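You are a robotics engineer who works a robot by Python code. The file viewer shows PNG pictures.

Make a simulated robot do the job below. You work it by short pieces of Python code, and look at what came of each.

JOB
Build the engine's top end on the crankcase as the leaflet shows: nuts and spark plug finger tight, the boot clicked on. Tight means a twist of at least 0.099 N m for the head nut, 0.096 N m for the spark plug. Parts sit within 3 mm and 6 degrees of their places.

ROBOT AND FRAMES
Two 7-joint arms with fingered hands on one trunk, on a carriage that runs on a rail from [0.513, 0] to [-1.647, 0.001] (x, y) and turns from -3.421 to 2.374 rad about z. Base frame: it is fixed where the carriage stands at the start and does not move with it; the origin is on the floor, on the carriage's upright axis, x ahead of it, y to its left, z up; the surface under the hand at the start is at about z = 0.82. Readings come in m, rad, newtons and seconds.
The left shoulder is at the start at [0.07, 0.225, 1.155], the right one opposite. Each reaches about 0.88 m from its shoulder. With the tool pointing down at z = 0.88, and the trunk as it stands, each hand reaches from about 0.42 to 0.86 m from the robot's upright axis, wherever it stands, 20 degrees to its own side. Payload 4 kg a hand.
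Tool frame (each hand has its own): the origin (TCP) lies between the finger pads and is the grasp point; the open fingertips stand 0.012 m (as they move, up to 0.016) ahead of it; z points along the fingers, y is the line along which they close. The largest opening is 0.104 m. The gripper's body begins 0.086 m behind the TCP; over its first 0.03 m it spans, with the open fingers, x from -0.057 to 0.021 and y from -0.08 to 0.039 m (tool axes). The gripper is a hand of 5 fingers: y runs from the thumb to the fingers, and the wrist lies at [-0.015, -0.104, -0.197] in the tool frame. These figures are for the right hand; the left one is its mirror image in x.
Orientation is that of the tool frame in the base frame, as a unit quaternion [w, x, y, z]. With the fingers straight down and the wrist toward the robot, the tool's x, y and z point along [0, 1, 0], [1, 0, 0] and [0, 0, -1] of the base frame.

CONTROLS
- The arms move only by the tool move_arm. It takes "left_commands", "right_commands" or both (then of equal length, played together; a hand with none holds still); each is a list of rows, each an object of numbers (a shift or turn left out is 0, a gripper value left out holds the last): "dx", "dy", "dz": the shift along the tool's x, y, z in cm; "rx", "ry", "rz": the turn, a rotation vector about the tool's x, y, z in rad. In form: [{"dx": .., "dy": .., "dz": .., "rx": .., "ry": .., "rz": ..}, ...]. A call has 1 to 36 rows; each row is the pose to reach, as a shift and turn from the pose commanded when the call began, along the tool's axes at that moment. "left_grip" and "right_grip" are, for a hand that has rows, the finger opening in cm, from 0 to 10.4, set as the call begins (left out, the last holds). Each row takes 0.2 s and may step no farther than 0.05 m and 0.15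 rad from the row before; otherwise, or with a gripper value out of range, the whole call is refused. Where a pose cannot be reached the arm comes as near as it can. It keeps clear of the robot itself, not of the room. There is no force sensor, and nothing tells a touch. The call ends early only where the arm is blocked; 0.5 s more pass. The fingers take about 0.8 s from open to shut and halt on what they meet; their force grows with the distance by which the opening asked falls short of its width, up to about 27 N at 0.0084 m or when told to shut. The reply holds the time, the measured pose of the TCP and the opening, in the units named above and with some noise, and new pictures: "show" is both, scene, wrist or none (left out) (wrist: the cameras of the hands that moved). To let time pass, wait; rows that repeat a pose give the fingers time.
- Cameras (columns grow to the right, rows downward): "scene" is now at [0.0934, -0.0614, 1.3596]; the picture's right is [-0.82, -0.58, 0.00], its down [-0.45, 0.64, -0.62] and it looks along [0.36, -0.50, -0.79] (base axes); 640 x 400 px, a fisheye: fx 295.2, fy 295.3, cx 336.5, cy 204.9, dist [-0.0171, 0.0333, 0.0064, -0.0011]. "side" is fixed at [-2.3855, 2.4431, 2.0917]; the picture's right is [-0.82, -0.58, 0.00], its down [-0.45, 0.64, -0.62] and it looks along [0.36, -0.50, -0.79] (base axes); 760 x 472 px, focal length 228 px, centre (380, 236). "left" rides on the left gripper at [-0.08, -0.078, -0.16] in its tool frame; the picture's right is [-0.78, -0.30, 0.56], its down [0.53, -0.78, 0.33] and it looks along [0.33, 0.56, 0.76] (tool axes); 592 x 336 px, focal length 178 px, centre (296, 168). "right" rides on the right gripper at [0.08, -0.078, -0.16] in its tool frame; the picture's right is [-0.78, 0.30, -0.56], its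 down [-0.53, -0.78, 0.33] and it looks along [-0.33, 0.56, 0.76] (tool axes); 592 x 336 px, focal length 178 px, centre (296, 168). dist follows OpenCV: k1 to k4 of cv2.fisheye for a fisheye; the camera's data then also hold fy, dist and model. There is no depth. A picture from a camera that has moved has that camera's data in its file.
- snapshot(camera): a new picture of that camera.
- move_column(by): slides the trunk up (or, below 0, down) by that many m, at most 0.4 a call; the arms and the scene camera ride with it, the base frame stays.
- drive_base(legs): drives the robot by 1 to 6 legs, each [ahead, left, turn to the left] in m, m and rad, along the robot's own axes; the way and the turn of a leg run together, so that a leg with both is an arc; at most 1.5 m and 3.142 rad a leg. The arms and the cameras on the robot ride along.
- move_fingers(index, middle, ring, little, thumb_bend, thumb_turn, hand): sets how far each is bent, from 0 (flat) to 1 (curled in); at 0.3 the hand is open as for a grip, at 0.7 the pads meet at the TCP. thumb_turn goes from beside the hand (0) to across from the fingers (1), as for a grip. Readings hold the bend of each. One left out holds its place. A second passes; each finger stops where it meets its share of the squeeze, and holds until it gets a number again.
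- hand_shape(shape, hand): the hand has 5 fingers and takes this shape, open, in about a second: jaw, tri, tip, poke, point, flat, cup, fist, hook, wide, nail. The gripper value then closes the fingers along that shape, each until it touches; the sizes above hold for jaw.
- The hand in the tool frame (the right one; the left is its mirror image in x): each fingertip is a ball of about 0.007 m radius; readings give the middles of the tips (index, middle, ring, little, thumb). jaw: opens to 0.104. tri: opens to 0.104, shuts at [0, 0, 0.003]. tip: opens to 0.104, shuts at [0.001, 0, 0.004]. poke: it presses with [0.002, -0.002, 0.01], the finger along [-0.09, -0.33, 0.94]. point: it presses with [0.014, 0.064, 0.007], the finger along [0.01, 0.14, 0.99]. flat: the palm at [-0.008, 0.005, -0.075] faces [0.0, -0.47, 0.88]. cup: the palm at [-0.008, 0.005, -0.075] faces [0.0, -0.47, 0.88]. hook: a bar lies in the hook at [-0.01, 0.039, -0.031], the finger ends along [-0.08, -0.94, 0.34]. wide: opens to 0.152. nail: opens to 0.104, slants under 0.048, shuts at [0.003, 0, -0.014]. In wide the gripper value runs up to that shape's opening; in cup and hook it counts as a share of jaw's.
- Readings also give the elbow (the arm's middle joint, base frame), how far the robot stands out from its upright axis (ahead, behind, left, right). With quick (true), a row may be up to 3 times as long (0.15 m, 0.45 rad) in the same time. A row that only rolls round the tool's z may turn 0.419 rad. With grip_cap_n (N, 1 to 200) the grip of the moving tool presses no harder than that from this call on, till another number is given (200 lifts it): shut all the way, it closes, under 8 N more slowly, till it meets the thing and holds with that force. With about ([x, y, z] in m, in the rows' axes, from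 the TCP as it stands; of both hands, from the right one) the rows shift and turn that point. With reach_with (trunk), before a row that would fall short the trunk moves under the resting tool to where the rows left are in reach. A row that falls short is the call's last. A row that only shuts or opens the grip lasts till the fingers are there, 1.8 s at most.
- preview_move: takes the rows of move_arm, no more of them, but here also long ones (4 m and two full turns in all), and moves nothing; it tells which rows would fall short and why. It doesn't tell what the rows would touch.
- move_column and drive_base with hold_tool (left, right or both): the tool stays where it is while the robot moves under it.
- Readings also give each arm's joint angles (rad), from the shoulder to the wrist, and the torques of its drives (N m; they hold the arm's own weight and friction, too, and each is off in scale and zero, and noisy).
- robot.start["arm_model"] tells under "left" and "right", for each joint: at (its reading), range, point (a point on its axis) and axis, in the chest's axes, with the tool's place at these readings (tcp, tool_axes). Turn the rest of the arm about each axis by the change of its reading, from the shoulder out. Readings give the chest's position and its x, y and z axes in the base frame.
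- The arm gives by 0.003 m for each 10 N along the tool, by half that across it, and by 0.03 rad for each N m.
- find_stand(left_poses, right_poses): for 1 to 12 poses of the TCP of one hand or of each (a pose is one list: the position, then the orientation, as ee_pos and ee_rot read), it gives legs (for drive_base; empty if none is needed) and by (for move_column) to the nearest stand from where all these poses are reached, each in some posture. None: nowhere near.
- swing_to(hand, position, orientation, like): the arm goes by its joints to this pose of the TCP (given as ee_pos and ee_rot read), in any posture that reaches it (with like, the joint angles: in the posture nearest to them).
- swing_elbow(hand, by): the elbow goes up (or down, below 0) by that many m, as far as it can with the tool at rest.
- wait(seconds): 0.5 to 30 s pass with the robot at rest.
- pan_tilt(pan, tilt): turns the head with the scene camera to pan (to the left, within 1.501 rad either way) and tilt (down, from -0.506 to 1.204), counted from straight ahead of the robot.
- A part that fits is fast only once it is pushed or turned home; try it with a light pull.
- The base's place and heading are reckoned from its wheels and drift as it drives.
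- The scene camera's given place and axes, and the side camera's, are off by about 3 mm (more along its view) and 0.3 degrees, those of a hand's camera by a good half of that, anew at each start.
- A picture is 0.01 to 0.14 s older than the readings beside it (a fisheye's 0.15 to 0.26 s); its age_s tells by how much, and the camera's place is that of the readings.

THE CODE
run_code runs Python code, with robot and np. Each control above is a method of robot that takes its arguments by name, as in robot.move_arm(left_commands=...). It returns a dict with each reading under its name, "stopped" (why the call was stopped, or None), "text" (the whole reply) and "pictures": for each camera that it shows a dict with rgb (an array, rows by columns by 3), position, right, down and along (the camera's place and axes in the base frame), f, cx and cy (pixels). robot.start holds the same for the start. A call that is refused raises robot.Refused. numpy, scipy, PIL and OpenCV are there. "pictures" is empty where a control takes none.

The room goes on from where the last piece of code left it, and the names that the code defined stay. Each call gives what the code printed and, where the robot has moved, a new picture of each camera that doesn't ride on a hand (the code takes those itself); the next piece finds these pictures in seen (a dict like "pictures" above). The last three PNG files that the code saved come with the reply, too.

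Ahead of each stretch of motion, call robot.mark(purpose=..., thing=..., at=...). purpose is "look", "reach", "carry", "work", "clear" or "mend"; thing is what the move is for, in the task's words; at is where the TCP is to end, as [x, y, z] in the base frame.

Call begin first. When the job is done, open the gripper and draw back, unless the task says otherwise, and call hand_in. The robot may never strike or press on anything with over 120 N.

Request:
begin()

```text
The code runs in /workdir/runs/start0.
t: 0.0
left_ee_pos: [0.5504, -0.0666, 1.2541]
left_ee_rot: [0.001, 0.708, 0.707, 0.001]
left_finger_gap: 0.1036
left_shape: jaw
left_bend: [0.3, 0.3, 0.3, 0.3, 0.3, 0.97]
left_fingertips: [[-0.0066, 0.0577, 0.0037], [0.0116, 0.0582, 0.004], [0.0279, 0.0602, -0.0001], [0.0427, 0.0578, -0.0192], [-0.0002, -0.0591, 0.0015]]
left_joint angles: [2.103, 0.086, -1.37, 1.285, -1.735, 1.719, -1.965]
left_joint torques: [15.34, 2.88, 7.3, -2.91, -0.62, -0.06, -0.08]
left_elbow: [0.359, 0.2345, 1.3306]
right_ee_pos: [0.3594, -0.5344, 1.1829]
right_ee_rot: [0.0, 0.707, 0.707, 0.001]
right_finger_gap: 0.1035
right_shape: jaw
right_bend: [0.3, 0.3, 0.3, 0.3, 0.3, 0.97]
right_fingertips: [[0.0061, 0.0584, 0.0036], [-0.0106, 0.0589, 0.0037], [-0.0284, 0.0585, 0.0008], [-0.0438, 0.0573, -0.0188], [0.0001, -0.0592, 0.0021]]
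right_joint angles: [0.087, 1.379, 0.916, 1.826, 1.494, -1.948, 0.11]
right_joint torques: [4.46, 16.66, 5.05, 1.46, -0.04, 0.84, 0.13]
right_elbow: [0.084, -0.5629, 1.1098]
trunk travel left (down, up): [-0.65, 0.29]
robot x, y, heading: [0.001, 0.0026, 0.003]
stands out: [0.733, 1.867, 0.304, 0.619]
chest position: [-0.0007, 0.0009, 1.1552]
chest axes: [[1.0, 0.0, 0.0], [0.0, 1.0, 0.0], [0.0, 0.0, 1.0]]
head pan, tilt: [-0.956, 0.906]
at 0 s; pictures: scene, side
```

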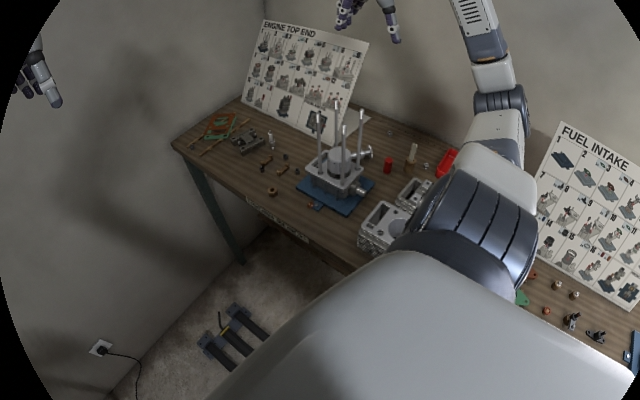

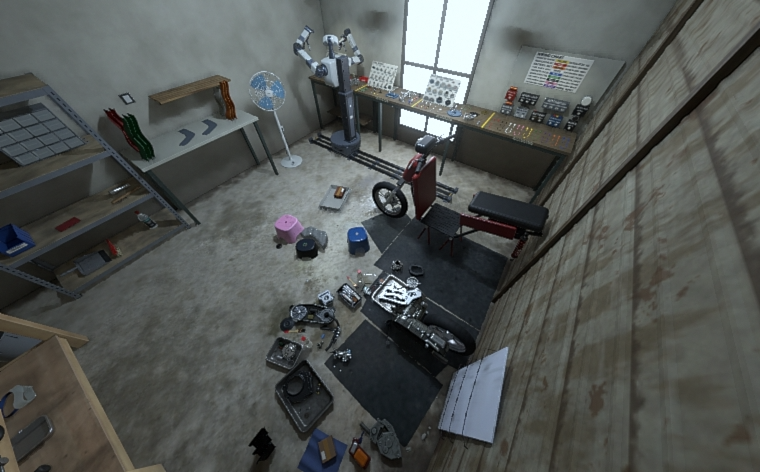

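```python
from PIL import Image
import cv2, os, json
print(os.getcwd())
print(robot.start.keys())
for k,v in robot.start.items():
    if k not in ('pictures','text'): print(k, v)
for k,v in robot.start['pictures'].items():
    print(k, {kk:vv for kk,vv in v.items() if kk!='rgb'}, v['rgb'].shape)
def save(name, rgb, box=None, s=1):
    im=Image.fromarray(np.asarray(rgb).astype(np.uint8))
    if box: im=im.crop(box)
    if s!=1: im=im.resize((int(im.width*s),int(im.height*s)),Image.BICUBIC)
    im.save(name)
sc=robot.start['pictures']['scene']
save('a.png',sc['rgb'],(160,0,480,260),4)
r=robot.snapshot(camera='right')
print(r.keys())
print(r['text'])
save('b.png',r['pictures']['right']['rgb'],None,2)
r=robot.snapshot(camera='left')
save('c.png',r['pictures']['left']['rgb'],None,2)
```

```text
/workdir/runs/start0
dict_keys(['stopped', 'text', 't', 'left_ee_pos', 'left_ee_rot', 'left_finger_gap', 'left_shape', 'left_bend', 'left_fingertips', 'left_joint angles', 'left_joint torques', 'left_elbow', 'right_ee_pos', 'right_ee_rot', 'right_finger_gap', 'right_shape', 'right_bend', 'right_fingertips', 'right_joint angles', 'right_joint torques', 'right_elbow', 'trunk travel left (down, up)', 'robot x, y, heading', 'stands out', 'chest position', 'chest axes', 'head pan, tilt', 'pictures', 'arm_model'])
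stopped None
t 0.0
left_ee_pos [0.5504, -0.0666, 1.2541]
left_ee_rot [0.001, 0.708, 0.707, 0.001]
left_finger_gap 0.1036
left_shape jaw
left_bend [0.3, 0.3, 0.3, 0.3, 0.3, 0.97]
left_fingertips [[-0.0066, 0.0577, 0.0037], [0.0116, 0.0582, 0.004], [0.0279, 0.0602, -0.0001], [0.0427, 0.0578, -0.0192], [-0.0002, -0.0591, 0.0015]]
left_joint angles [2.103, 0.086, -1.37, 1.285, -1.735, 1.719, -1.965]
left_joint torques [15.34, 2.88, 7.3, -2.91, -0.62, -0.06, -0.08]
left_elbow [0.359, 0.2345, 1.3306]
right_ee_pos [0.3594, -0.5344, 1.1829]
right_ee_rot [0.0, 0.707, 0.707, 0.001]
right_finger_gap 0.1035
right_shape jaw
right_bend [0.3, 0.3, 0.3, 0.3, 0.3, 0.97]
right_fingertips [[0.0061, 0.0584, 0.0036], [-0.0106, 0.0589, 0.0037], [-0.0284, 0.0585, 0.0008], [-0.0438, 0.0573, -0.0188], [0.0001, -0.0592, 0.0021]]
right_joint angles [0.087, 1.379, 0.916, 1.826, 1.494, -1.948, 0.11]
right_joint torques [4.46, 16.66, 5.05, 1.46, -0.04, 0.84, 0.13]
right_elbow [0.084, -0.5629, 1.1098]
trunk travel left (down, up) [-0.65, 0.29]
robot x, y, heading [0.001, 0.0026, 0.003]
stands out [0.733, 1.867, 0.304, 0.619]
chest position [-0.0007, 0.0009, 1.1552]
chest axes [[1.0, 0.0, 0.0], [0.0, 1.0, 0.0], [0.0, 0.0, 1.0]]
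head pan, tilt [-0.956, 0.906]
arm_model {'left': {'at': [2.1026, 0.085, -1.37096, 1.28456, -1.73521, 1.7195, -1.96594], 'range': [[-1.15192, 2.96706], [-0.40143, 2.56563], [-2.56563, 2.56563], [0.03491, 2.51327], [-2.86234, 2.86234], [-2.00713, 2.00713], [-3.00197, 3.00197]], 'point': [[0.07, 0.155, 0.0], [0.07, 0.225, 0.0], [0.1576, 0.2336, 0.0515], [0.3614, 0.2343, 0.176], [0.4, 0.148, 0.2201], [0.4467, -0.0507, 0.2957], [0.4798, -0.0507, 0.2517]], 'axis': [[0.0, -1.0, 0.0], [-0.5071, 0.0, 0.8619], [-0.8588, -0.0848, -0.5052], [0.5115, -0.1978, -0.8362], [-0.2147, 0.9129, -0.3473], [0.7371, 0.3847, 0.5556], [-0.6019, -0.0001, 0.7985]], 'slides': [False, False, False, False, False, False, False], 'tcp': [0.5512, -0.0656, 0.0984], 'tool_axes': [[0.0001, 1.0, 0.0002], [1.0, -0.0001, 0.0001], [0.0001, 0.0002, -1.0]]}, 'right': {'at': [0.08814, 1.37881, 0.9163, 1.82631, 1.49435, -1.94831, 0.10961], 'range': [[-1.15192, 2.96706], [-0.40143, 2.56563], [-2.56563, 2.56563], [0.03491, 2.51327], [-2.86234, 2.86234], [-2.00713, 2.00713], [-3.00197, 3.00197]], 'point': [[0.07, -0.155, 0.0], [0.07, -0.225, 0.0], [0.0717, -0.3251, -0.0194], [0.0864, -0.5618, -0.0481], [0.1423, -0.5711, 0.0395], [0.2547, -0.549, 0.2246], [0.2878, -0.549, 0.1807]], 'axis': [[0.0, -1.0, 0.0], [-0.9961, 0.0, -0.088], [0.0168, -0.9816, -0.1901], [-0.8428, -0.1162, 0.5255], [0.5162, 0.1017, 0.8504], [0.0874, -0.994, 0.0658], [0.6018, 0.0, -0.7987]], 'slides': [False, False, False, False, False, False, False], 'tcp': [0.3591, -0.534, 0.0273], 'tool_axes': [[-0.0001, 1.0, 0.0], [1.0, 0.0001, -0.0001], [-0.0001, 0.0, -1.0]]}}
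scene {'position': array([ 0.0934, -0.0614,  1.3596]), 'right': array([-0.8175, -0.576 ,  0.    ]), 'down': array([-0.4532,  0.6431, -0.6173]), 'along': array([ 0.3555, -0.5046, -0.7867]), 'f': 295.2, 'cx': 336.5, 'cy': 204.9, 'fy': 295.3, 'dist': array([-0.0171,  0.0333,  0.0064, -0.0011]), 'model': 'fisheye', 'age_s': 0.195} (400, 640, 3)
right {'position': array([ 0.2808, -0.4534,  1.3427]), 'right': array([ 0.2959, -0.7763,  0.5567]), 'down': array([-0.7768, -0.5347, -0.3327]), 'along': array([ 0.5559, -0.334 , -0.7612]), 'f': 178.5, 'cx': 296.0, 'cy': 168.0, 'age_s': 0.025} (336, 592, 3)
left {'position': array([ 0.4725, -0.1457,  1.4142]), 'right': array([-0.2954, -0.775 , -0.5586]), 'down': array([-0.7763,  0.5356, -0.3325]), 'along': array([ 0.5569,  0.3355, -0.7598]), 'f': 178.5, 'cx': 296.0, 'cy': 168.0, 'age_s': 0.032} (336, 592, 3)
side {'position': array([-2.3855,  2.4431,  2.0917]), 'right': array([-0.8172, -0.5764,  0.    ]), 'down': array([-0.454 ,  0.6436, -0.6161]), 'along': array([ 0.3551, -0.5035, -0.7877]), 'f': 228.1, 'cx': 380.0, 'cy': 236.0, 'age_s': 0.099} (472, 760, 3)
dict_keys(['stopped', 'text', 'taken', 'pictures'])
taken
at 0 s; pictures: a.png, b.png, c.png
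```

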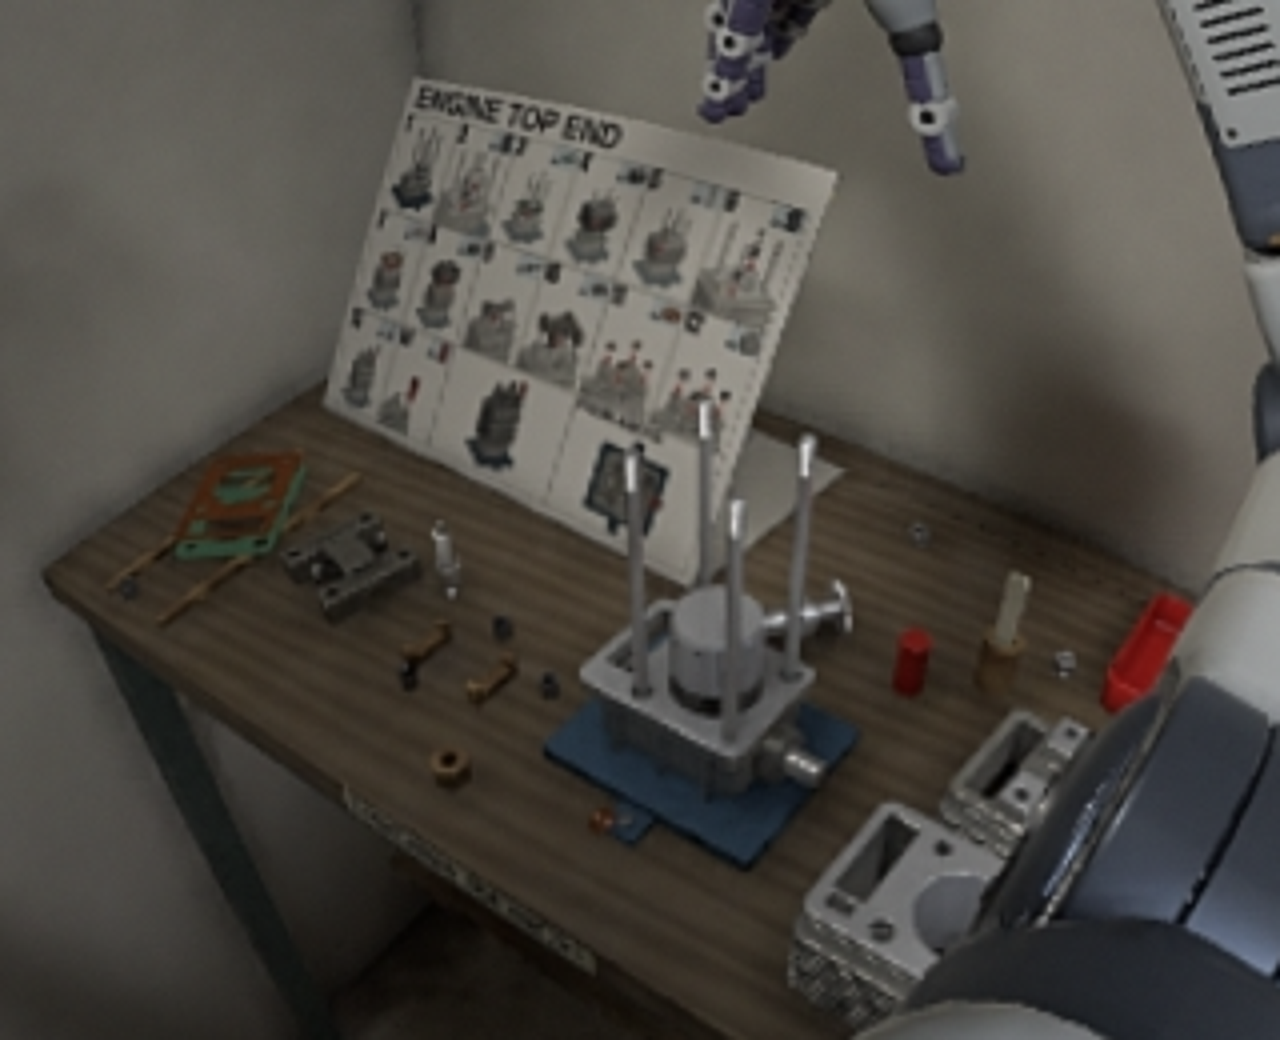

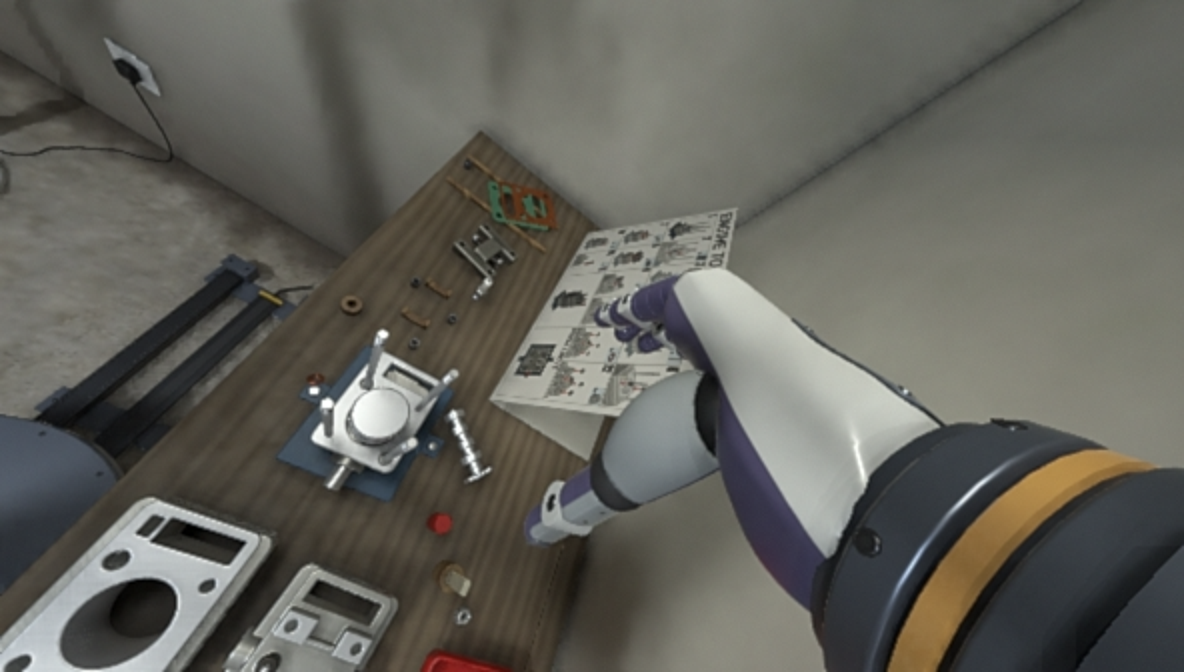

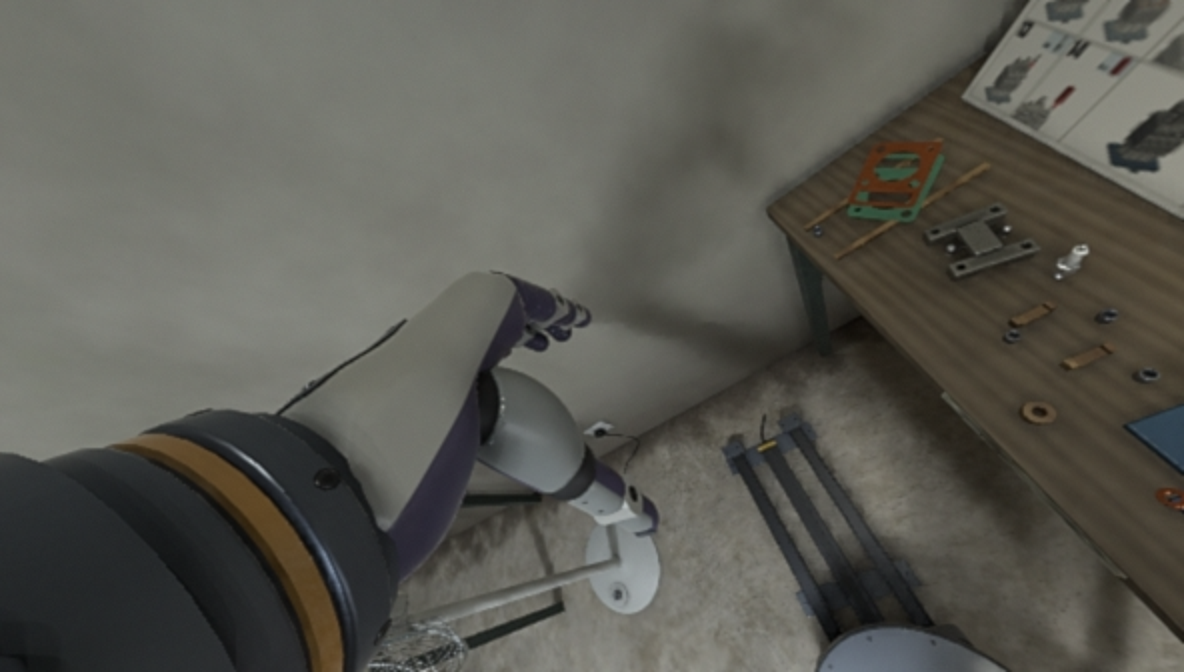

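```python
from scipy.spatial.transform import Rotation as Rot
from PIL import ImageDraw
np.set_printoptions(precision=4, suppress=True, linewidth=160)
def camR(c): 
    R=np.stack([c['right'],c['down'],c['along']],1).astype(float)
    u,_,vt=np.linalg.svd(R); return u@vt
def proj(c,P):
    P=np.asarray(P,float); sh=P.shape[:-1]; P=P.reshape(-1,3)
    q=(P-c['position'])@camR(c)
    if c.get('model')=='fisheye':
        r=np.hypot(q[:,0],q[:,1]); th=np.arctan2(r,q[:,2]); k=c['dist']
        td=th*(1+k[0]*th**2+k[1]*th**4+k[2]*th**6+k[3]*th**8)
        s=td/np.maximum(r,1e-12)
        uv=np.stack([c['f']*q[:,0]*s+c['cx'],c['fy']*q[:,1]*s+c['cy']],1)
    else:
        z=np.where(q[:,2]>1e-4,q[:,2],1e-4)
        uv=np.stack([c['f']*q[:,0]/z+c['cx'],c['f']*q[:,1]/z+c['cy']],1)
    return uv.reshape(sh+(2,))
def ray(c,u,v):
    if c.get('model')=='fisheye':
        x=(u-c['cx'])/c['f']; y=(v-c['cy'])/c['fy']; td=np.hypot(x,y); k=c['dist']; th=td
        for _ in range(20):
            th=th-(th*(1+k[0]*th**2+k[1]*th**4+k[2]*th**6+k[3]*th**8)-td)/(1+3*k[0]*th**2+5*k[1]*th**4+7*k[2]*th**6+9*k[3]*th**8)
        s=np.sin(th)/max(td,1e-12); d=np.array([x*s,y*s,np.cos(th)])
    else:
        d=np.array([(u-c['cx'])/c['f'],(v-c['cy'])/c['f'],1.]); d/=np.linalg.norm(d)
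    return camR(c)@d
def onz(c,u,v,z):
    d=ray(c,u,v); p=np.array(c['position']); return p+d*(z-p[2])/d[2]
def tri(obs):
    A=np.zeros((3,3)); b=np.zeros(3)
    for c,u,v in obs:
        d=ray(c,u,v); M=np.eye(3)-np.outer(d,d); A+=M; b+=M@c['position']
    P=np.linalg.solve(A,b)
    return P,[np.round(proj(c,P)-[u,v],1).tolist() for c,u,v in obs]
def snap(cam,n=1):
    acc=None
    for i in range(n):
        p=robot.snapshot(camera=cam)['pictures'][cam]
        acc=p['rgb'].astype(float) if acc is None else acc+p['rgb']
    p=dict(p); p['rgb']=acc/n; return p
def plane_view(c,O,ex,ey,w,h,res):
    # O top-left corner, ex right, ey down
    xs=np.arange(int(w/res))*res; ys=np.arange(int(h/res))*res
    P=np.asarray(O)+xs[None,:,None]*np.asarray(ex)+ys[:,None,None]*np.asarray(ey)
    uv=proj(c,P).astype(np.float32)
    return np.clip(cv2.remap(np.asarray(c['rgb'],np.float32),uv[...,0],uv[...,1],cv2.INTER_CUBIC),0,255)
def gam(a,g=0.7): return 255*(np.clip(a,0,255)/255.)**g
def top(c,x0,x1,y0,y1,z,res=0.0006,grid=0.05,g=0.7):
    # view as the robot facing -y sees it: right = -x, down = +y
    a=plane_view(c,[x1,y0,z],[-1,0,0],[0,1,0],x1-x0,y1-y0,res)
    im=Image.fromarray(gam(a,g).astype(np.uint8)); d=ImageDraw.Draw(im)
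    if grid:
        for x in np.arange(np.ceil(x0/grid)*grid,x1,grid):
            u=(x1-x)/res; d.line([(u,0),(u,8)],fill=(255,255,0)); d.text((u+2,8),'%.3f'%x,fill=(255,255,0))
            for y in np.arange(np.ceil(y0/grid)*grid,y1,grid):
                v=(y-y0)/res; d.line([(u-2,v),(u+2,v)],fill=(0,255,255)); d.line([(u,v-2),(u,v+2)],fill=(0,255,255))
        for y in np.arange(np.ceil(y0/grid)*grid,y1,grid):
            v=(y-y0)/res; d.line([(0,v),(8,v)],fill=(255,255,0)); d.text((10,v-5),'%.3f'%y,fill=(255,255,0))
    return im
S0=snap('scene',8); R0=snap('right',8); L0=snap('left',8)
print(np.std(S0['rgb']-sc['rgb']))
top(S0,-0.15,0.85,-0.85,-0.25,0.82,0.0008).save('a.png')
top(R0,-0.15,0.85,-0.85,-0.25,0.82,0.0008).save('b.png')
top(L0,-0.15,0.85,-0.85,-0.25,0.82,0.0008).save('c.png')
```

```text
0.8069939871173482
at 0 s; pictures: a.png, b.png, c.png
```

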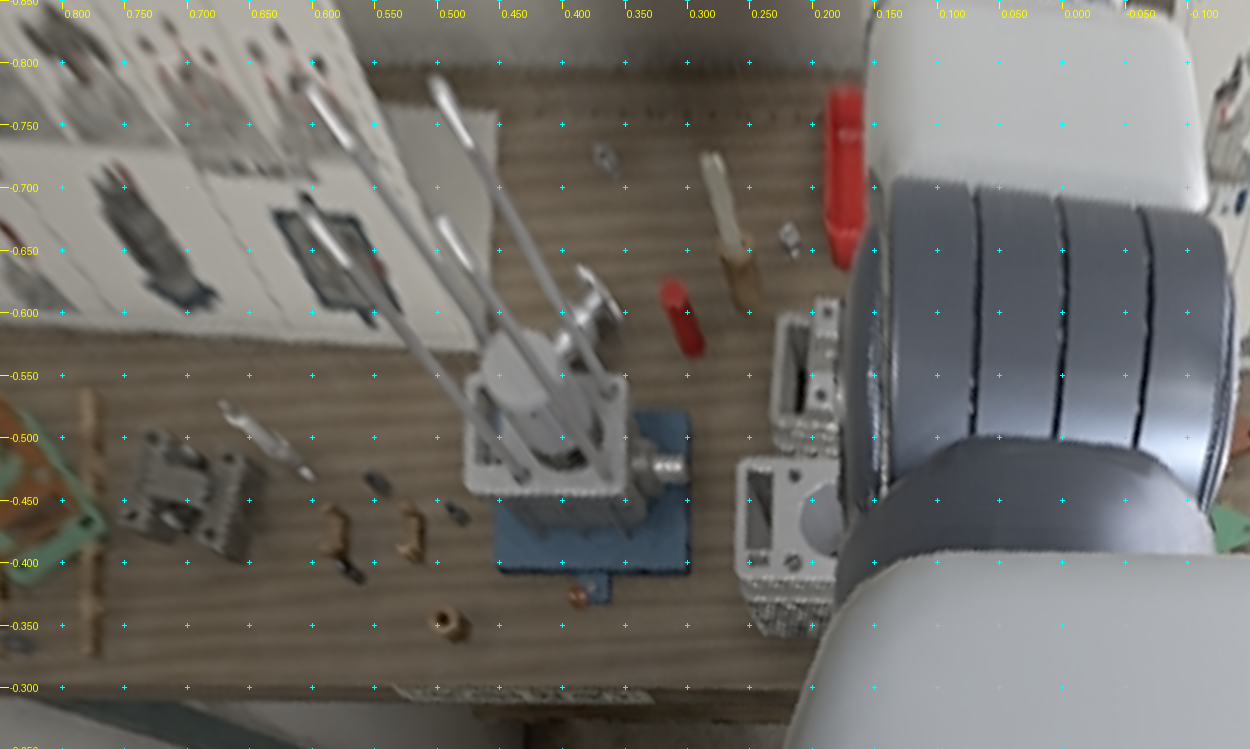

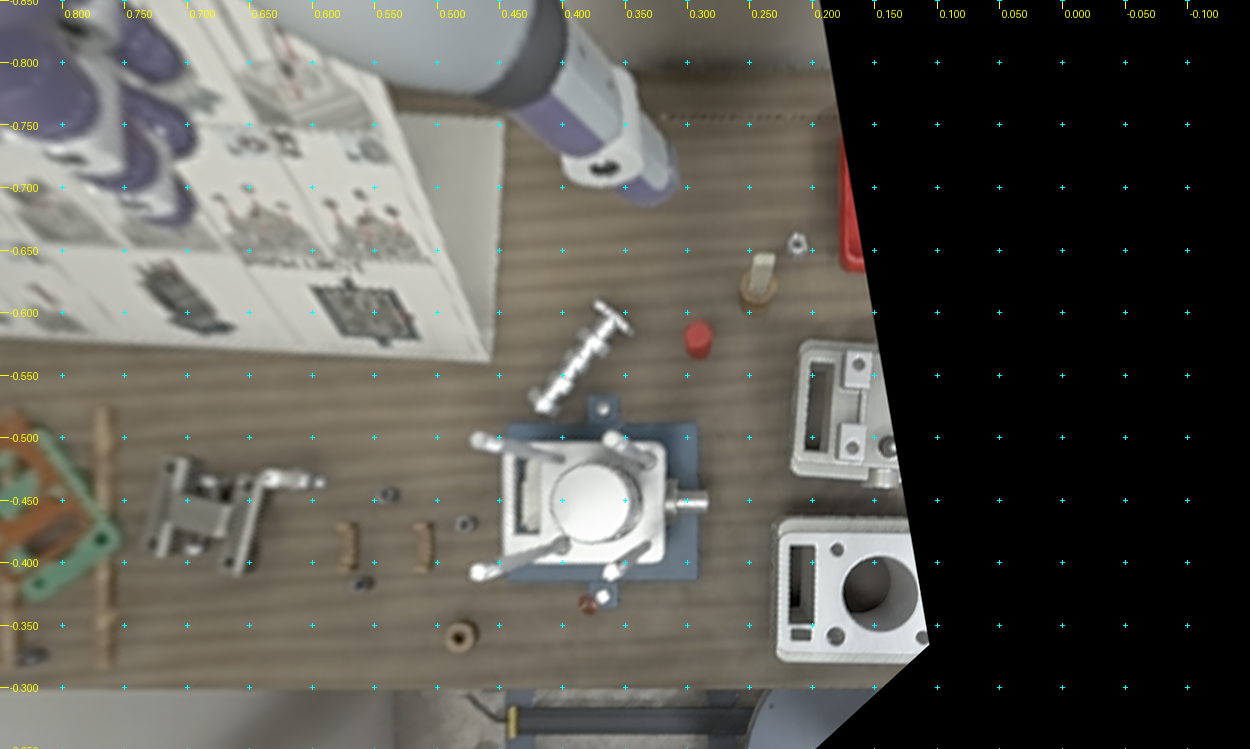

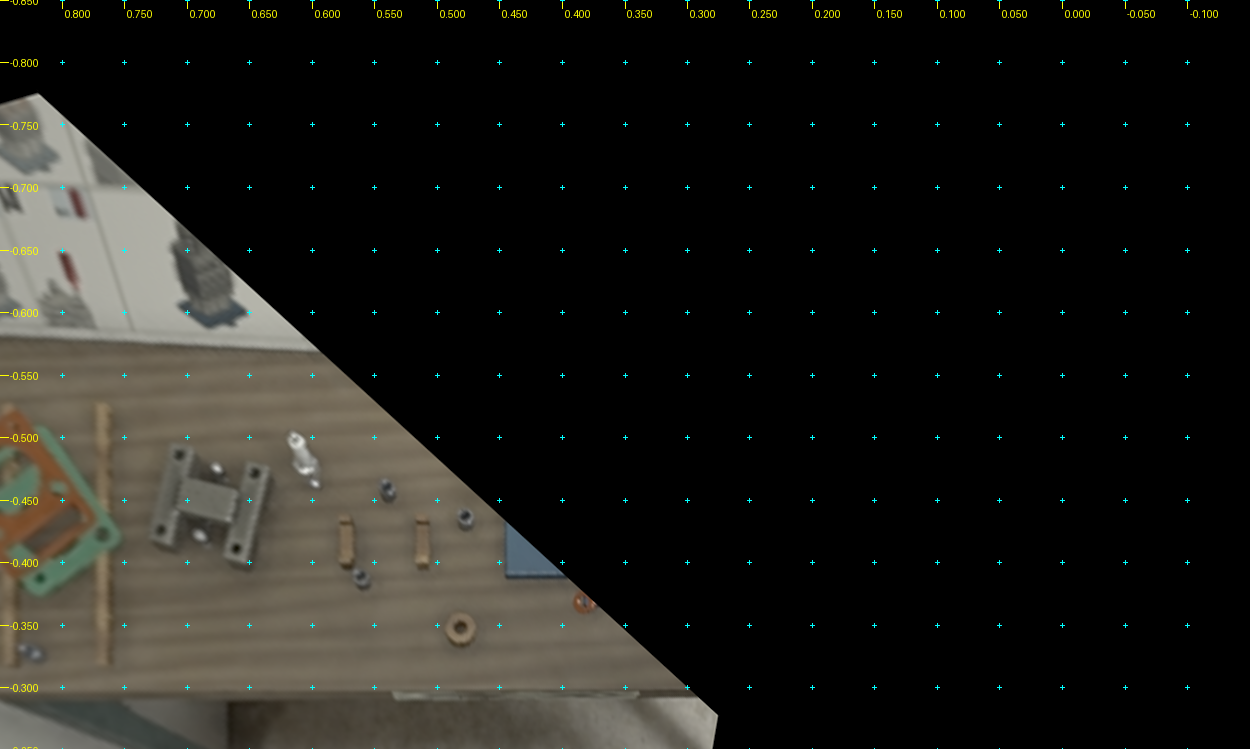

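```python
import time
def s4(u,v): return (u/4+160-0.375,v/4-0.375)
def h2(u,v): return (u/2-0.25,v/2-0.25)
print('TL',tri([(S0,*s4(414,78)),(R0,*h2(738,208))]))
print('BL',tri([(S0,*s4(322,407)),(R0,*h2(590,232)),(L0,*h2(962,97))]))
print('BR',tri([(S0,*s4(690,585)),(R0,*h2(492,400))]))
print('bench corner',tri([(S0,*s4(44,573)),(R0,*h2(481,131)),(L0,*h2(767,209))]))
for a,b in [((631,452),(383,334)),((706,402),(453,374)),((738,502),(327,403)),((807,436),(411,443))]:
    print('stud',tri([(S0,*s4(*a)),(R0,*h2(*b))]))
print('ring',tri([(S0,*s4(450,760)),(R0,*h2(351,304)),(L0,*h2(1039,412))]))
print('plugtop',tri([(S0,*s4(440,524)),(L0,*h2(1081,249))]))
print('blue',tri([(S0,*s4(545,748)),(L0,*h2(1126,424))]))
print('boot',tri([(S0,*s4(914,640)),(R0,*h2(440,524))]))
AM=robot.start['arm_model']
def fk(hand,q,full=False):
    m=AM[hand]; R=np.eye(3); t=np.zeros(3); pts=[];axs=[]
    for i in range(7):
        p=R@np.array(m['point'][i])+t; a=R@np.array(m['axis'][i]); a/=np.linalg.norm(a)
        pts.append(p); axs.append(a)
        Ri=Rot.from_rotvec(a*(q[i]-m['at'][i])).as_matrix()
        R=Ri@R; t=Ri@(t-p)+p
    T=R@np.array(m['tcp'])+t; A=R@np.array(m['tool_axes']).T
    return (T,A,np.array(pts),np.array(axs)) if full else (T,A)
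for h in ('left','right'):
    print(h); T,A,P,X=fk(h,np.zeros(7),True); print(T);print(A);print(P);print(X)
print([m for m in dir(robot) if not m.startswith('_')])
```

```text
TL (array([ 0.8619, -0.7315,  1.0913]), [[0.1, 0.1], [0.1, -0.2]])
BL (array([ 0.8807, -0.5845,  0.828 ]), [[-0.3, 0.4], [-0.4, 0.1], [1.0, -1.5]])
BR (array([ 0.4585, -0.5628,  0.8305]), [[0.9, 0.2], [0.1, -0.9]])
bench corner (array([ 0.9186, -0.3008,  0.8239]), [[-0.1, 1.0], [-0.1, -0.6], [0.8, -0.8]])
stud (array([ 0.3872, -0.4188,  1.0486]), [[0.7, 0.3], [0.2, -0.9]])
stud (array([ 0.3867, -0.4783,  1.0465]), [[0.6, 0.2], [0.1, -0.7]])
stud (array([ 0.3275, -0.4185,  1.0449]), [[0.4, 0.1], [0.1, -0.6]])
stud (array([ 0.3271, -0.478 ,  1.0491]), [[0.9, 0.2], [0.2, -1.3]])
ring (array([ 0.4793, -0.3436,  0.8371]), [[0.2, 1.0], [0.9, -1.1], [1.8, 0.5]])
plugtop (array([ 0.5972, -0.4629,  0.887 ]), [[-1.0, 1.0], [2.9, -1.1]])
blue (array([ 0.4459, -0.3889,  0.8292]), [[-0.5, 0.5], [1.5, -0.2]])
boot (array([ 0.2915, -0.567 ,  0.8677]), [[0.9, 0.1], [0.0, -1.1]])
left
[ 0.0346  0.2101 -0.8805]
[[-0.0001  0.7985 -0.6019]
 [ 1.      0.     -0.0001]
 [-0.0001 -0.6019 -0.7985]]
[[ 0.07    0.155   0.    ]
 [ 0.07    0.225   0.    ]
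 [ 0.07    0.2249 -0.102 ]
 [ 0.0899  0.2249 -0.34  ]
 [ 0.0699  0.225  -0.4423]
 [ 0.0698  0.225  -0.66  ]
 [ 0.0698  0.2251 -0.7151]]
[[ 0.     -1.      0.    ]
 [ 1.      0.      0.    ]
 [ 0.0001  0.0001  1.    ]
 [ 0.     -1.      0.    ]
 [ 0.0001  0.      1.    ]
 [ 0.     -1.     -0.    ]
 [ 0.0001  0.      1.    ]]
right
[ 0.0346 -0.2101 -0.8805]
[[-0.0002  0.7987 -0.6018]
 [ 1.      0.0002 -0.0001]
 [ 0.     -0.6018 -0.7987]]
[[ 0.07   -0.155   0.    ]
 [ 0.07   -0.225   0.    ]
 [ 0.07   -0.225  -0.102 ]
 [ 0.0899 -0.225  -0.34  ]
 [ 0.07   -0.225  -0.4424]
 [ 0.07   -0.225  -0.6601]
 [ 0.07   -0.225  -0.7151]]
[[ 0.     -1.      0.    ]
 [-1.      0.      0.    ]
 [-0.      0.     -1.    ]
 [ 0.0001 -1.     -0.    ]
 [ 0.0001  0.     -1.    ]
 [ 0.0001 -1.     -0.    ]
 [ 0.0001 -0.     -1.    ]]
['Refused', 'start']
at 0 s; pictures: none, as the robot has not moved
```

```python
from scipy.optimize import least_squares
RNG={h:np.array(AM[h]['range']) for h in AM}
def rx(a): c,s=np.cos(a),np.sin(a); return np.array([[1,0,0],[0,c,-s],[0,s,c]])
def ry(a): c,s=np.cos(a),np.sin(a); return np.array([[c,0,s],[0,1,0],[-s,0,c]])
def rz(a): c,s=np.cos(a),np.sin(a); return np.array([[c,-s,0],[s,c,0],[0,0,1]])
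A0={h:fk(h,np.zeros(7))[1] for h in AM}
WR={h:A0[h].T@(np.array([0.07,0.225 if h=='left' else -0.225,-0.66])-fk(h,np.zeros(7))[0]) for h in AM}
print(WR)
def ik_all(h,T,A,n=72):
    # T,A in the chest frame; returns array of feasible q with elbow
    sg=1 if h=='left' else -1
    S=np.array([0.07,0.225*sg,0]); W=T+A@WR[h]; d=W-S; D=np.linalg.norm(d)
    e0=np.array([0.02,0,-0.34]); f0=np.array([-0.02,0,-0.32])
    l1=np.linalg.norm(e0); l2=np.linalg.norm(f0)
    c=(D*D-l1*l1-l2*l2)/(2*l1*l2)
    if abs(c)>1: return np.zeros((0,11))
    q4=np.arccos(c)+np.arctan2(0.02,0.34)+np.arctan2(0.02,0.32)
    if not RNG[h][3,0]<=q4<=RNG[h][3,1]: return np.zeros((0,11))
    R4=ry(-q4); w0=e0+R4@f0
    R0_=Rot.align_vectors([d/D],[w0/D])[0].as_matrix()
    out=[]
    for psi in np.linspace(-np.pi,np.pi,n,endpoint=False):
        Rs=Rot.from_rotvec(d/D*psi).as_matrix()@R0_
        a=Rot.from_matrix(Rs).as_euler('YXZ')
        for (a1,a2,a3) in (a,(a[0]+np.pi,np.pi-a[1],a[2]+np.pi)):
            q1,q2,q3=-a1,sg*a2,sg*a3
            Rw=(Rs@R4).T@A@A0[h].T
            b=Rot.from_matrix(Rw).as_euler('ZYZ')
            for (b1,b2,b3) in (b,(b[0]+np.pi,-b[1],b[2]+np.pi)):
                q=np.array([q1,q2,q3,q4,sg*b1,-b2,sg*b3]); q=(q+np.pi)%(2*np.pi)-np.pi
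                m=np.min(np.minimum(q-RNG[h][:,0],RNG[h][:,1]-q))
                if m>0: out.append(np.r_[q,S+Rs@e0,m])
    return np.array(out).reshape(-1,11)
for h in AM:
    T,A=fk(h,AM[h]['at']); o=ik_all(h,T,A); i=np.argmin(np.abs(o[:,:7]-AM[h]['at']).sum(1)); print(h,len(o),o[i],fk(h,o[i,:7])[0]-T)
def Rdown(yaw):
    # tool z down; tool y (thumb->fingers) points at base-frame angle yaw
    y=np.array([np.cos(yaw),np.sin(yaw),0]); z=np.array([0,0,-1.]); return np.stack([np.cross(y,z),y,z],1)
def to_chest(P,A,stand):
    x,hd,z=stand; Rc=rz(hd); return Rc.T@(np.asarray(P)-[x,0,z]),Rc.T@A
def good(h,P,A,stand,mm=0.1):
    T,B=to_chest(P,A,stand); o=ik_all(h,T,B,36)
    if not len(o): return o
    sg=1 if h=='left' else -1
    return o[(o[:,10]>mm)&(o[:,8]*sg>0.17)&(o[:,9]+stand[2]>0.95)]
import warnings; warnings.filterwarnings('ignore')
for stand in [(0.40,-np.pi/2,1.155),(0.40,-np.pi/2,1.30),(0.40,-np.pi/2,1.42)]:
    print(stand)
    for h,P in [('left',(0.357,-0.448,1.05)),('left',(0.357,-0.448,0.9)),('left',(0.54,-0.40,0.83)),('left',(0.82,-0.33,0.83)),('left',(0.38,-0.367,0.83)),('right',(0.357,-0.448,1.05)),('right',(0.357,-0.448,0.9)),('right',(0.15,-0.38,0.87)),('right',(0.365,-0.72,0.83)),('right',(0.38,-0.367,0.83))]:
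        print(h.ljust(6),P,''.join('#' if len(good(h,P,Rdown(-np.pi/2+np.radians(a)),stand)) else '.' for a in range(-180,180,15)))
```

```text
{'left': array([ 0.0149, -0.1044, -0.1974]), 'right': array([-0.0149, -0.1045, -0.1974])}
left 46 [ 2.1222  0.0882 -1.4002  1.2838 -1.7081  1.6989 -1.9631  0.3582  0.2353  0.1812  0.3083] [ 0.0001 -0.0001  0.0001]
right 56 [ 0.1753  1.365   0.8494  1.8263  1.4769 -1.9719  0.1078  0.0926 -0.5609 -0.0516  0.0352] [-0.      0.0001  0.0001]
(0.4, -1.5707963267948966, 1.155)
left   (0.357, -0.448, 1.05) #################......#
left   (0.357, -0.448, 0.9) #################.....##
left   (0.54, -0.4, 0.83) ###########..###########
left   (0.82, -0.33, 0.83) #############.....######
left   (0.38, -0.367, 0.83) ########################
right  (0.357, -0.448, 1.05) ########################
right  (0.357, -0.448, 0.9) ########################
right  (0.15, -0.38, 0.87) ########.......#########
right  (0.365, -0.72, 0.83) .........#########......
right  (0.38, -0.367, 0.83) ########################
(0.4, -1.5707963267948966, 1.3)
left   (0.357, -0.448, 1.05) #################.....##
left   (0.357, -0.448, 0.9) #################......#
left   (0.54, -0.4, 0.83) ########################
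left   (0.82, -0.33, 0.83) ########################
left   (0.38, -0.367, 0.83) ########################
right  (0.357, -0.448, 1.05) ########################
right  (0.357, -0.448, 0.9) ########################
right  (0.15, -0.38, 0.87) ########################
right  (0.365, -0.72, 0.83) ...........#####........
right  (0.38, -0.367, 0.83) ########################
(0.4, -1.5707963267948966, 1.42)
left   (0.357, -0.448, 1.05) #################.....##
left   (0.357, -0.448, 0.9) .################.......
left   (0.54, -0.4, 0.83) ########################
left   (0.82, -0.33, 0.83) ########################
left   (0.38, -0.367, 0.83) ##################.....#
right  (0.357, -0.448, 1.05) ########################
right  (0.357, -0.448, 0.9) ########################
right  (0.15, -0.38, 0.87) ########################
right  (0.365, -0.72, 0.83) ........................
right  (0.38, -0.367, 0.83) ########################
at 0 s; pictures: none, as the robot has not moved
```

```python
robot.mark(purpose="reach", thing="crankcase: take the stand in front of it", at=[0.333,-0.55,1.254])
r=robot.drive_base(legs=[[0,0,-np.pi/2-0.003],[0,0.40,0]])
print(r['text'])
r=robot.pan_tilt(pan=0.0,tilt=0.93)
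print(r['text'])
ST=r
```

```text
t: 6.7
left_ee_pos: [0.3514, -0.5524, 1.2543]
left_ee_rot: [0.0, 1.0, 0.019, 0.0]
left_finger_gap: 0.1036
left_shape: jaw
left_bend: [0.3, 0.3, 0.3, 0.3, 0.3, 0.97]
left_fingertips: [[-0.0066, 0.0577, 0.0037], [0.0116, 0.0582, 0.004], [0.0279, 0.0602, -0.0001], [0.0427, 0.0578, -0.0192], [-0.0002, -0.0591, 0.0015]]
left_joint angles: [2.103, 0.086, -1.372, 1.285, -1.735, 1.719, -1.965]
left_joint torques: [15.46, 3.23, 7.42, -2.84, -0.59, -0.12, -0.03]
left_elbow: [0.6435, -0.3558, 1.331]
right_ee_pos: [-0.124, -0.3801, 1.1823]
right_ee_rot: [-0.001, 1.0, 0.02, 0.0]
right_finger_gap: 0.1035
right_shape: jaw
right_bend: [0.3, 0.3, 0.3, 0.3, 0.3, 0.97]
right_fingertips: [[0.0061, 0.0584, 0.0036], [-0.0106, 0.0589, 0.0037], [-0.0284, 0.0585, 0.0008], [-0.0438, 0.0573, -0.0188], [0.0001, -0.0592, 0.0021]]
right_joint angles: [0.087, 1.379, 0.916, 1.826, 1.494, -1.948, 0.11]
right_joint torques: [4.52, 16.56, 5.24, 1.64, -0.09, 0.81, 0.15]
right_elbow: [-0.1611, -0.1087, 1.1054]
trunk travel left (down, up): [-0.65, 0.29]
robot x, y, heading: [0.3996, 0.0012, -1.534]
stands out: [0.627, 0.228, 0.342, 2.266]
chest position: [0.3972, -0.0009, 1.1553]
chest axes: [[0.0379, -0.9993, -0.0001], [0.9993, 0.0379, -0.0006], [0.0006, -0.0001, 1.0]]
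head pan, tilt: [-0.956, 0.906]
t: 8.3
left_ee_pos: [0.3509, -0.5523, 1.2543]
left_ee_rot: [0.0, 1.0, 0.019, 0.0]
left_finger_gap: 0.1036
left_shape: jaw
left_bend: [0.3, 0.3, 0.3, 0.3, 0.3, 0.97]
left_fingertips: [[-0.0066, 0.0577, 0.0037], [0.0116, 0.0582, 0.004], [0.0279, 0.0602, -0.0001], [0.0427, 0.0578, -0.0192], [-0.0002, -0.0591, 0.0015]]
left_joint angles: [2.103, 0.086, -1.37, 1.285, -1.735, 1.719, -1.965]
left_joint torques: [15.53, 3.03, 7.31, -2.89, -0.58, -0.07, -0.05]
left_elbow: [0.6435, -0.3558, 1.331]
right_ee_pos: [-0.1245, -0.38, 1.182]
right_ee_rot: [-0.001, 1.0, 0.02, 0.0]
right_finger_gap: 0.1035
right_shape: jaw
right_bend: [0.3, 0.3, 0.3, 0.3, 0.3, 0.97]
right_fingertips: [[0.0061, 0.0584, 0.0036], [-0.0106, 0.0589, 0.0037], [-0.0284, 0.0585, 0.0008], [-0.0438, 0.0573, -0.0188], [0.0001, -0.0592, 0.0021]]
right_joint angles: [0.087, 1.379, 0.916, 1.826, 1.494, -1.948, 0.11]
right_joint torques: [4.48, 16.83, 5.28, 1.42, -0.05, 0.83, 0.15]
right_elbow: [-0.1611, -0.1087, 1.1054]
trunk travel left (down, up): [-0.65, 0.29]
robot x, y, heading: [0.3998, 0.0012, -1.534]
stands out: [0.627, 0.228, 0.341, 2.266]
chest position: [0.3967, -0.0008, 1.1553]
chest axes: [[0.0378, -0.9993, 0.0], [0.9993, 0.0378, 0.0], [0.0, 0.0, 1.0]]
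head pan, tilt: [0.002, 0.93]
at 8 s; pictures: scene, side
```

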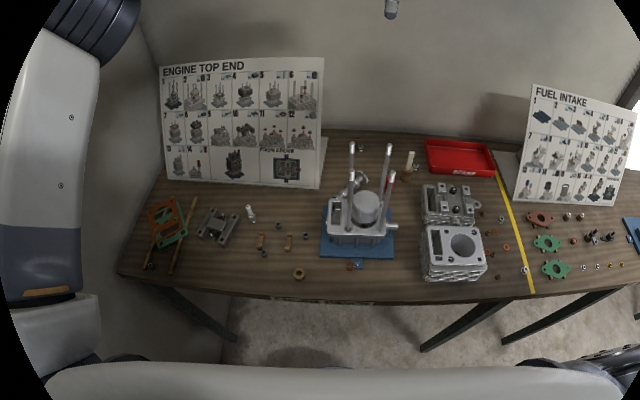

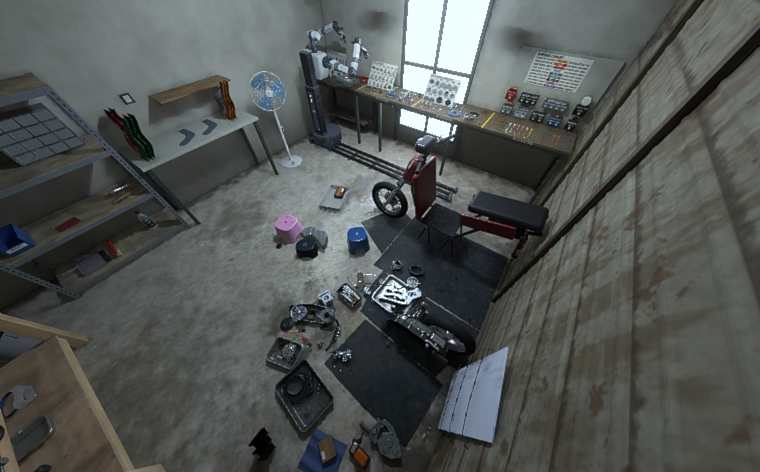

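```python
S1=snap('scene',8); R1=snap('right',8); L1=snap('left',8)
print({k:v for k,v in S1.items() if k!='rgb'})
save('a.png',gam(S1['rgb'],0.75),(110,40,550,310),3.2)
top(S1,-0.1,0.95,-0.82,-0.28,0.82,0.0008).save('b.png')
im=Image.new('RGB',(1184,1344))
im.paste(Image.fromarray(gam(L1['rgb'],0.85).astype(np.uint8)).resize((1184,672),Image.BICUBIC),(0,0))
im.paste(Image.fromarray(gam(R1['rgb'],0.85).astype(np.uint8)).resize((1184,672),Image.BICUBIC),(0,672))
im.save('c.png')
```

```text
{'position': array([ 0.4013, -0.1242,  1.3577]), 'right': array([-0.9992, -0.0393,  0.    ]), 'down': array([-0.0316,  0.8014, -0.5973]), 'along': array([ 0.0235, -0.5969, -0.802 ]), 'f': 295.2, 'cx': 336.5, 'cy': 204.9, 'fy': 295.3, 'dist': array([-0.0171,  0.0333,  0.0064, -0.0011]), 'model': 'fisheye', 'age_s': 0.184}
at 8 s; pictures: a.png, b.png, c.png
```

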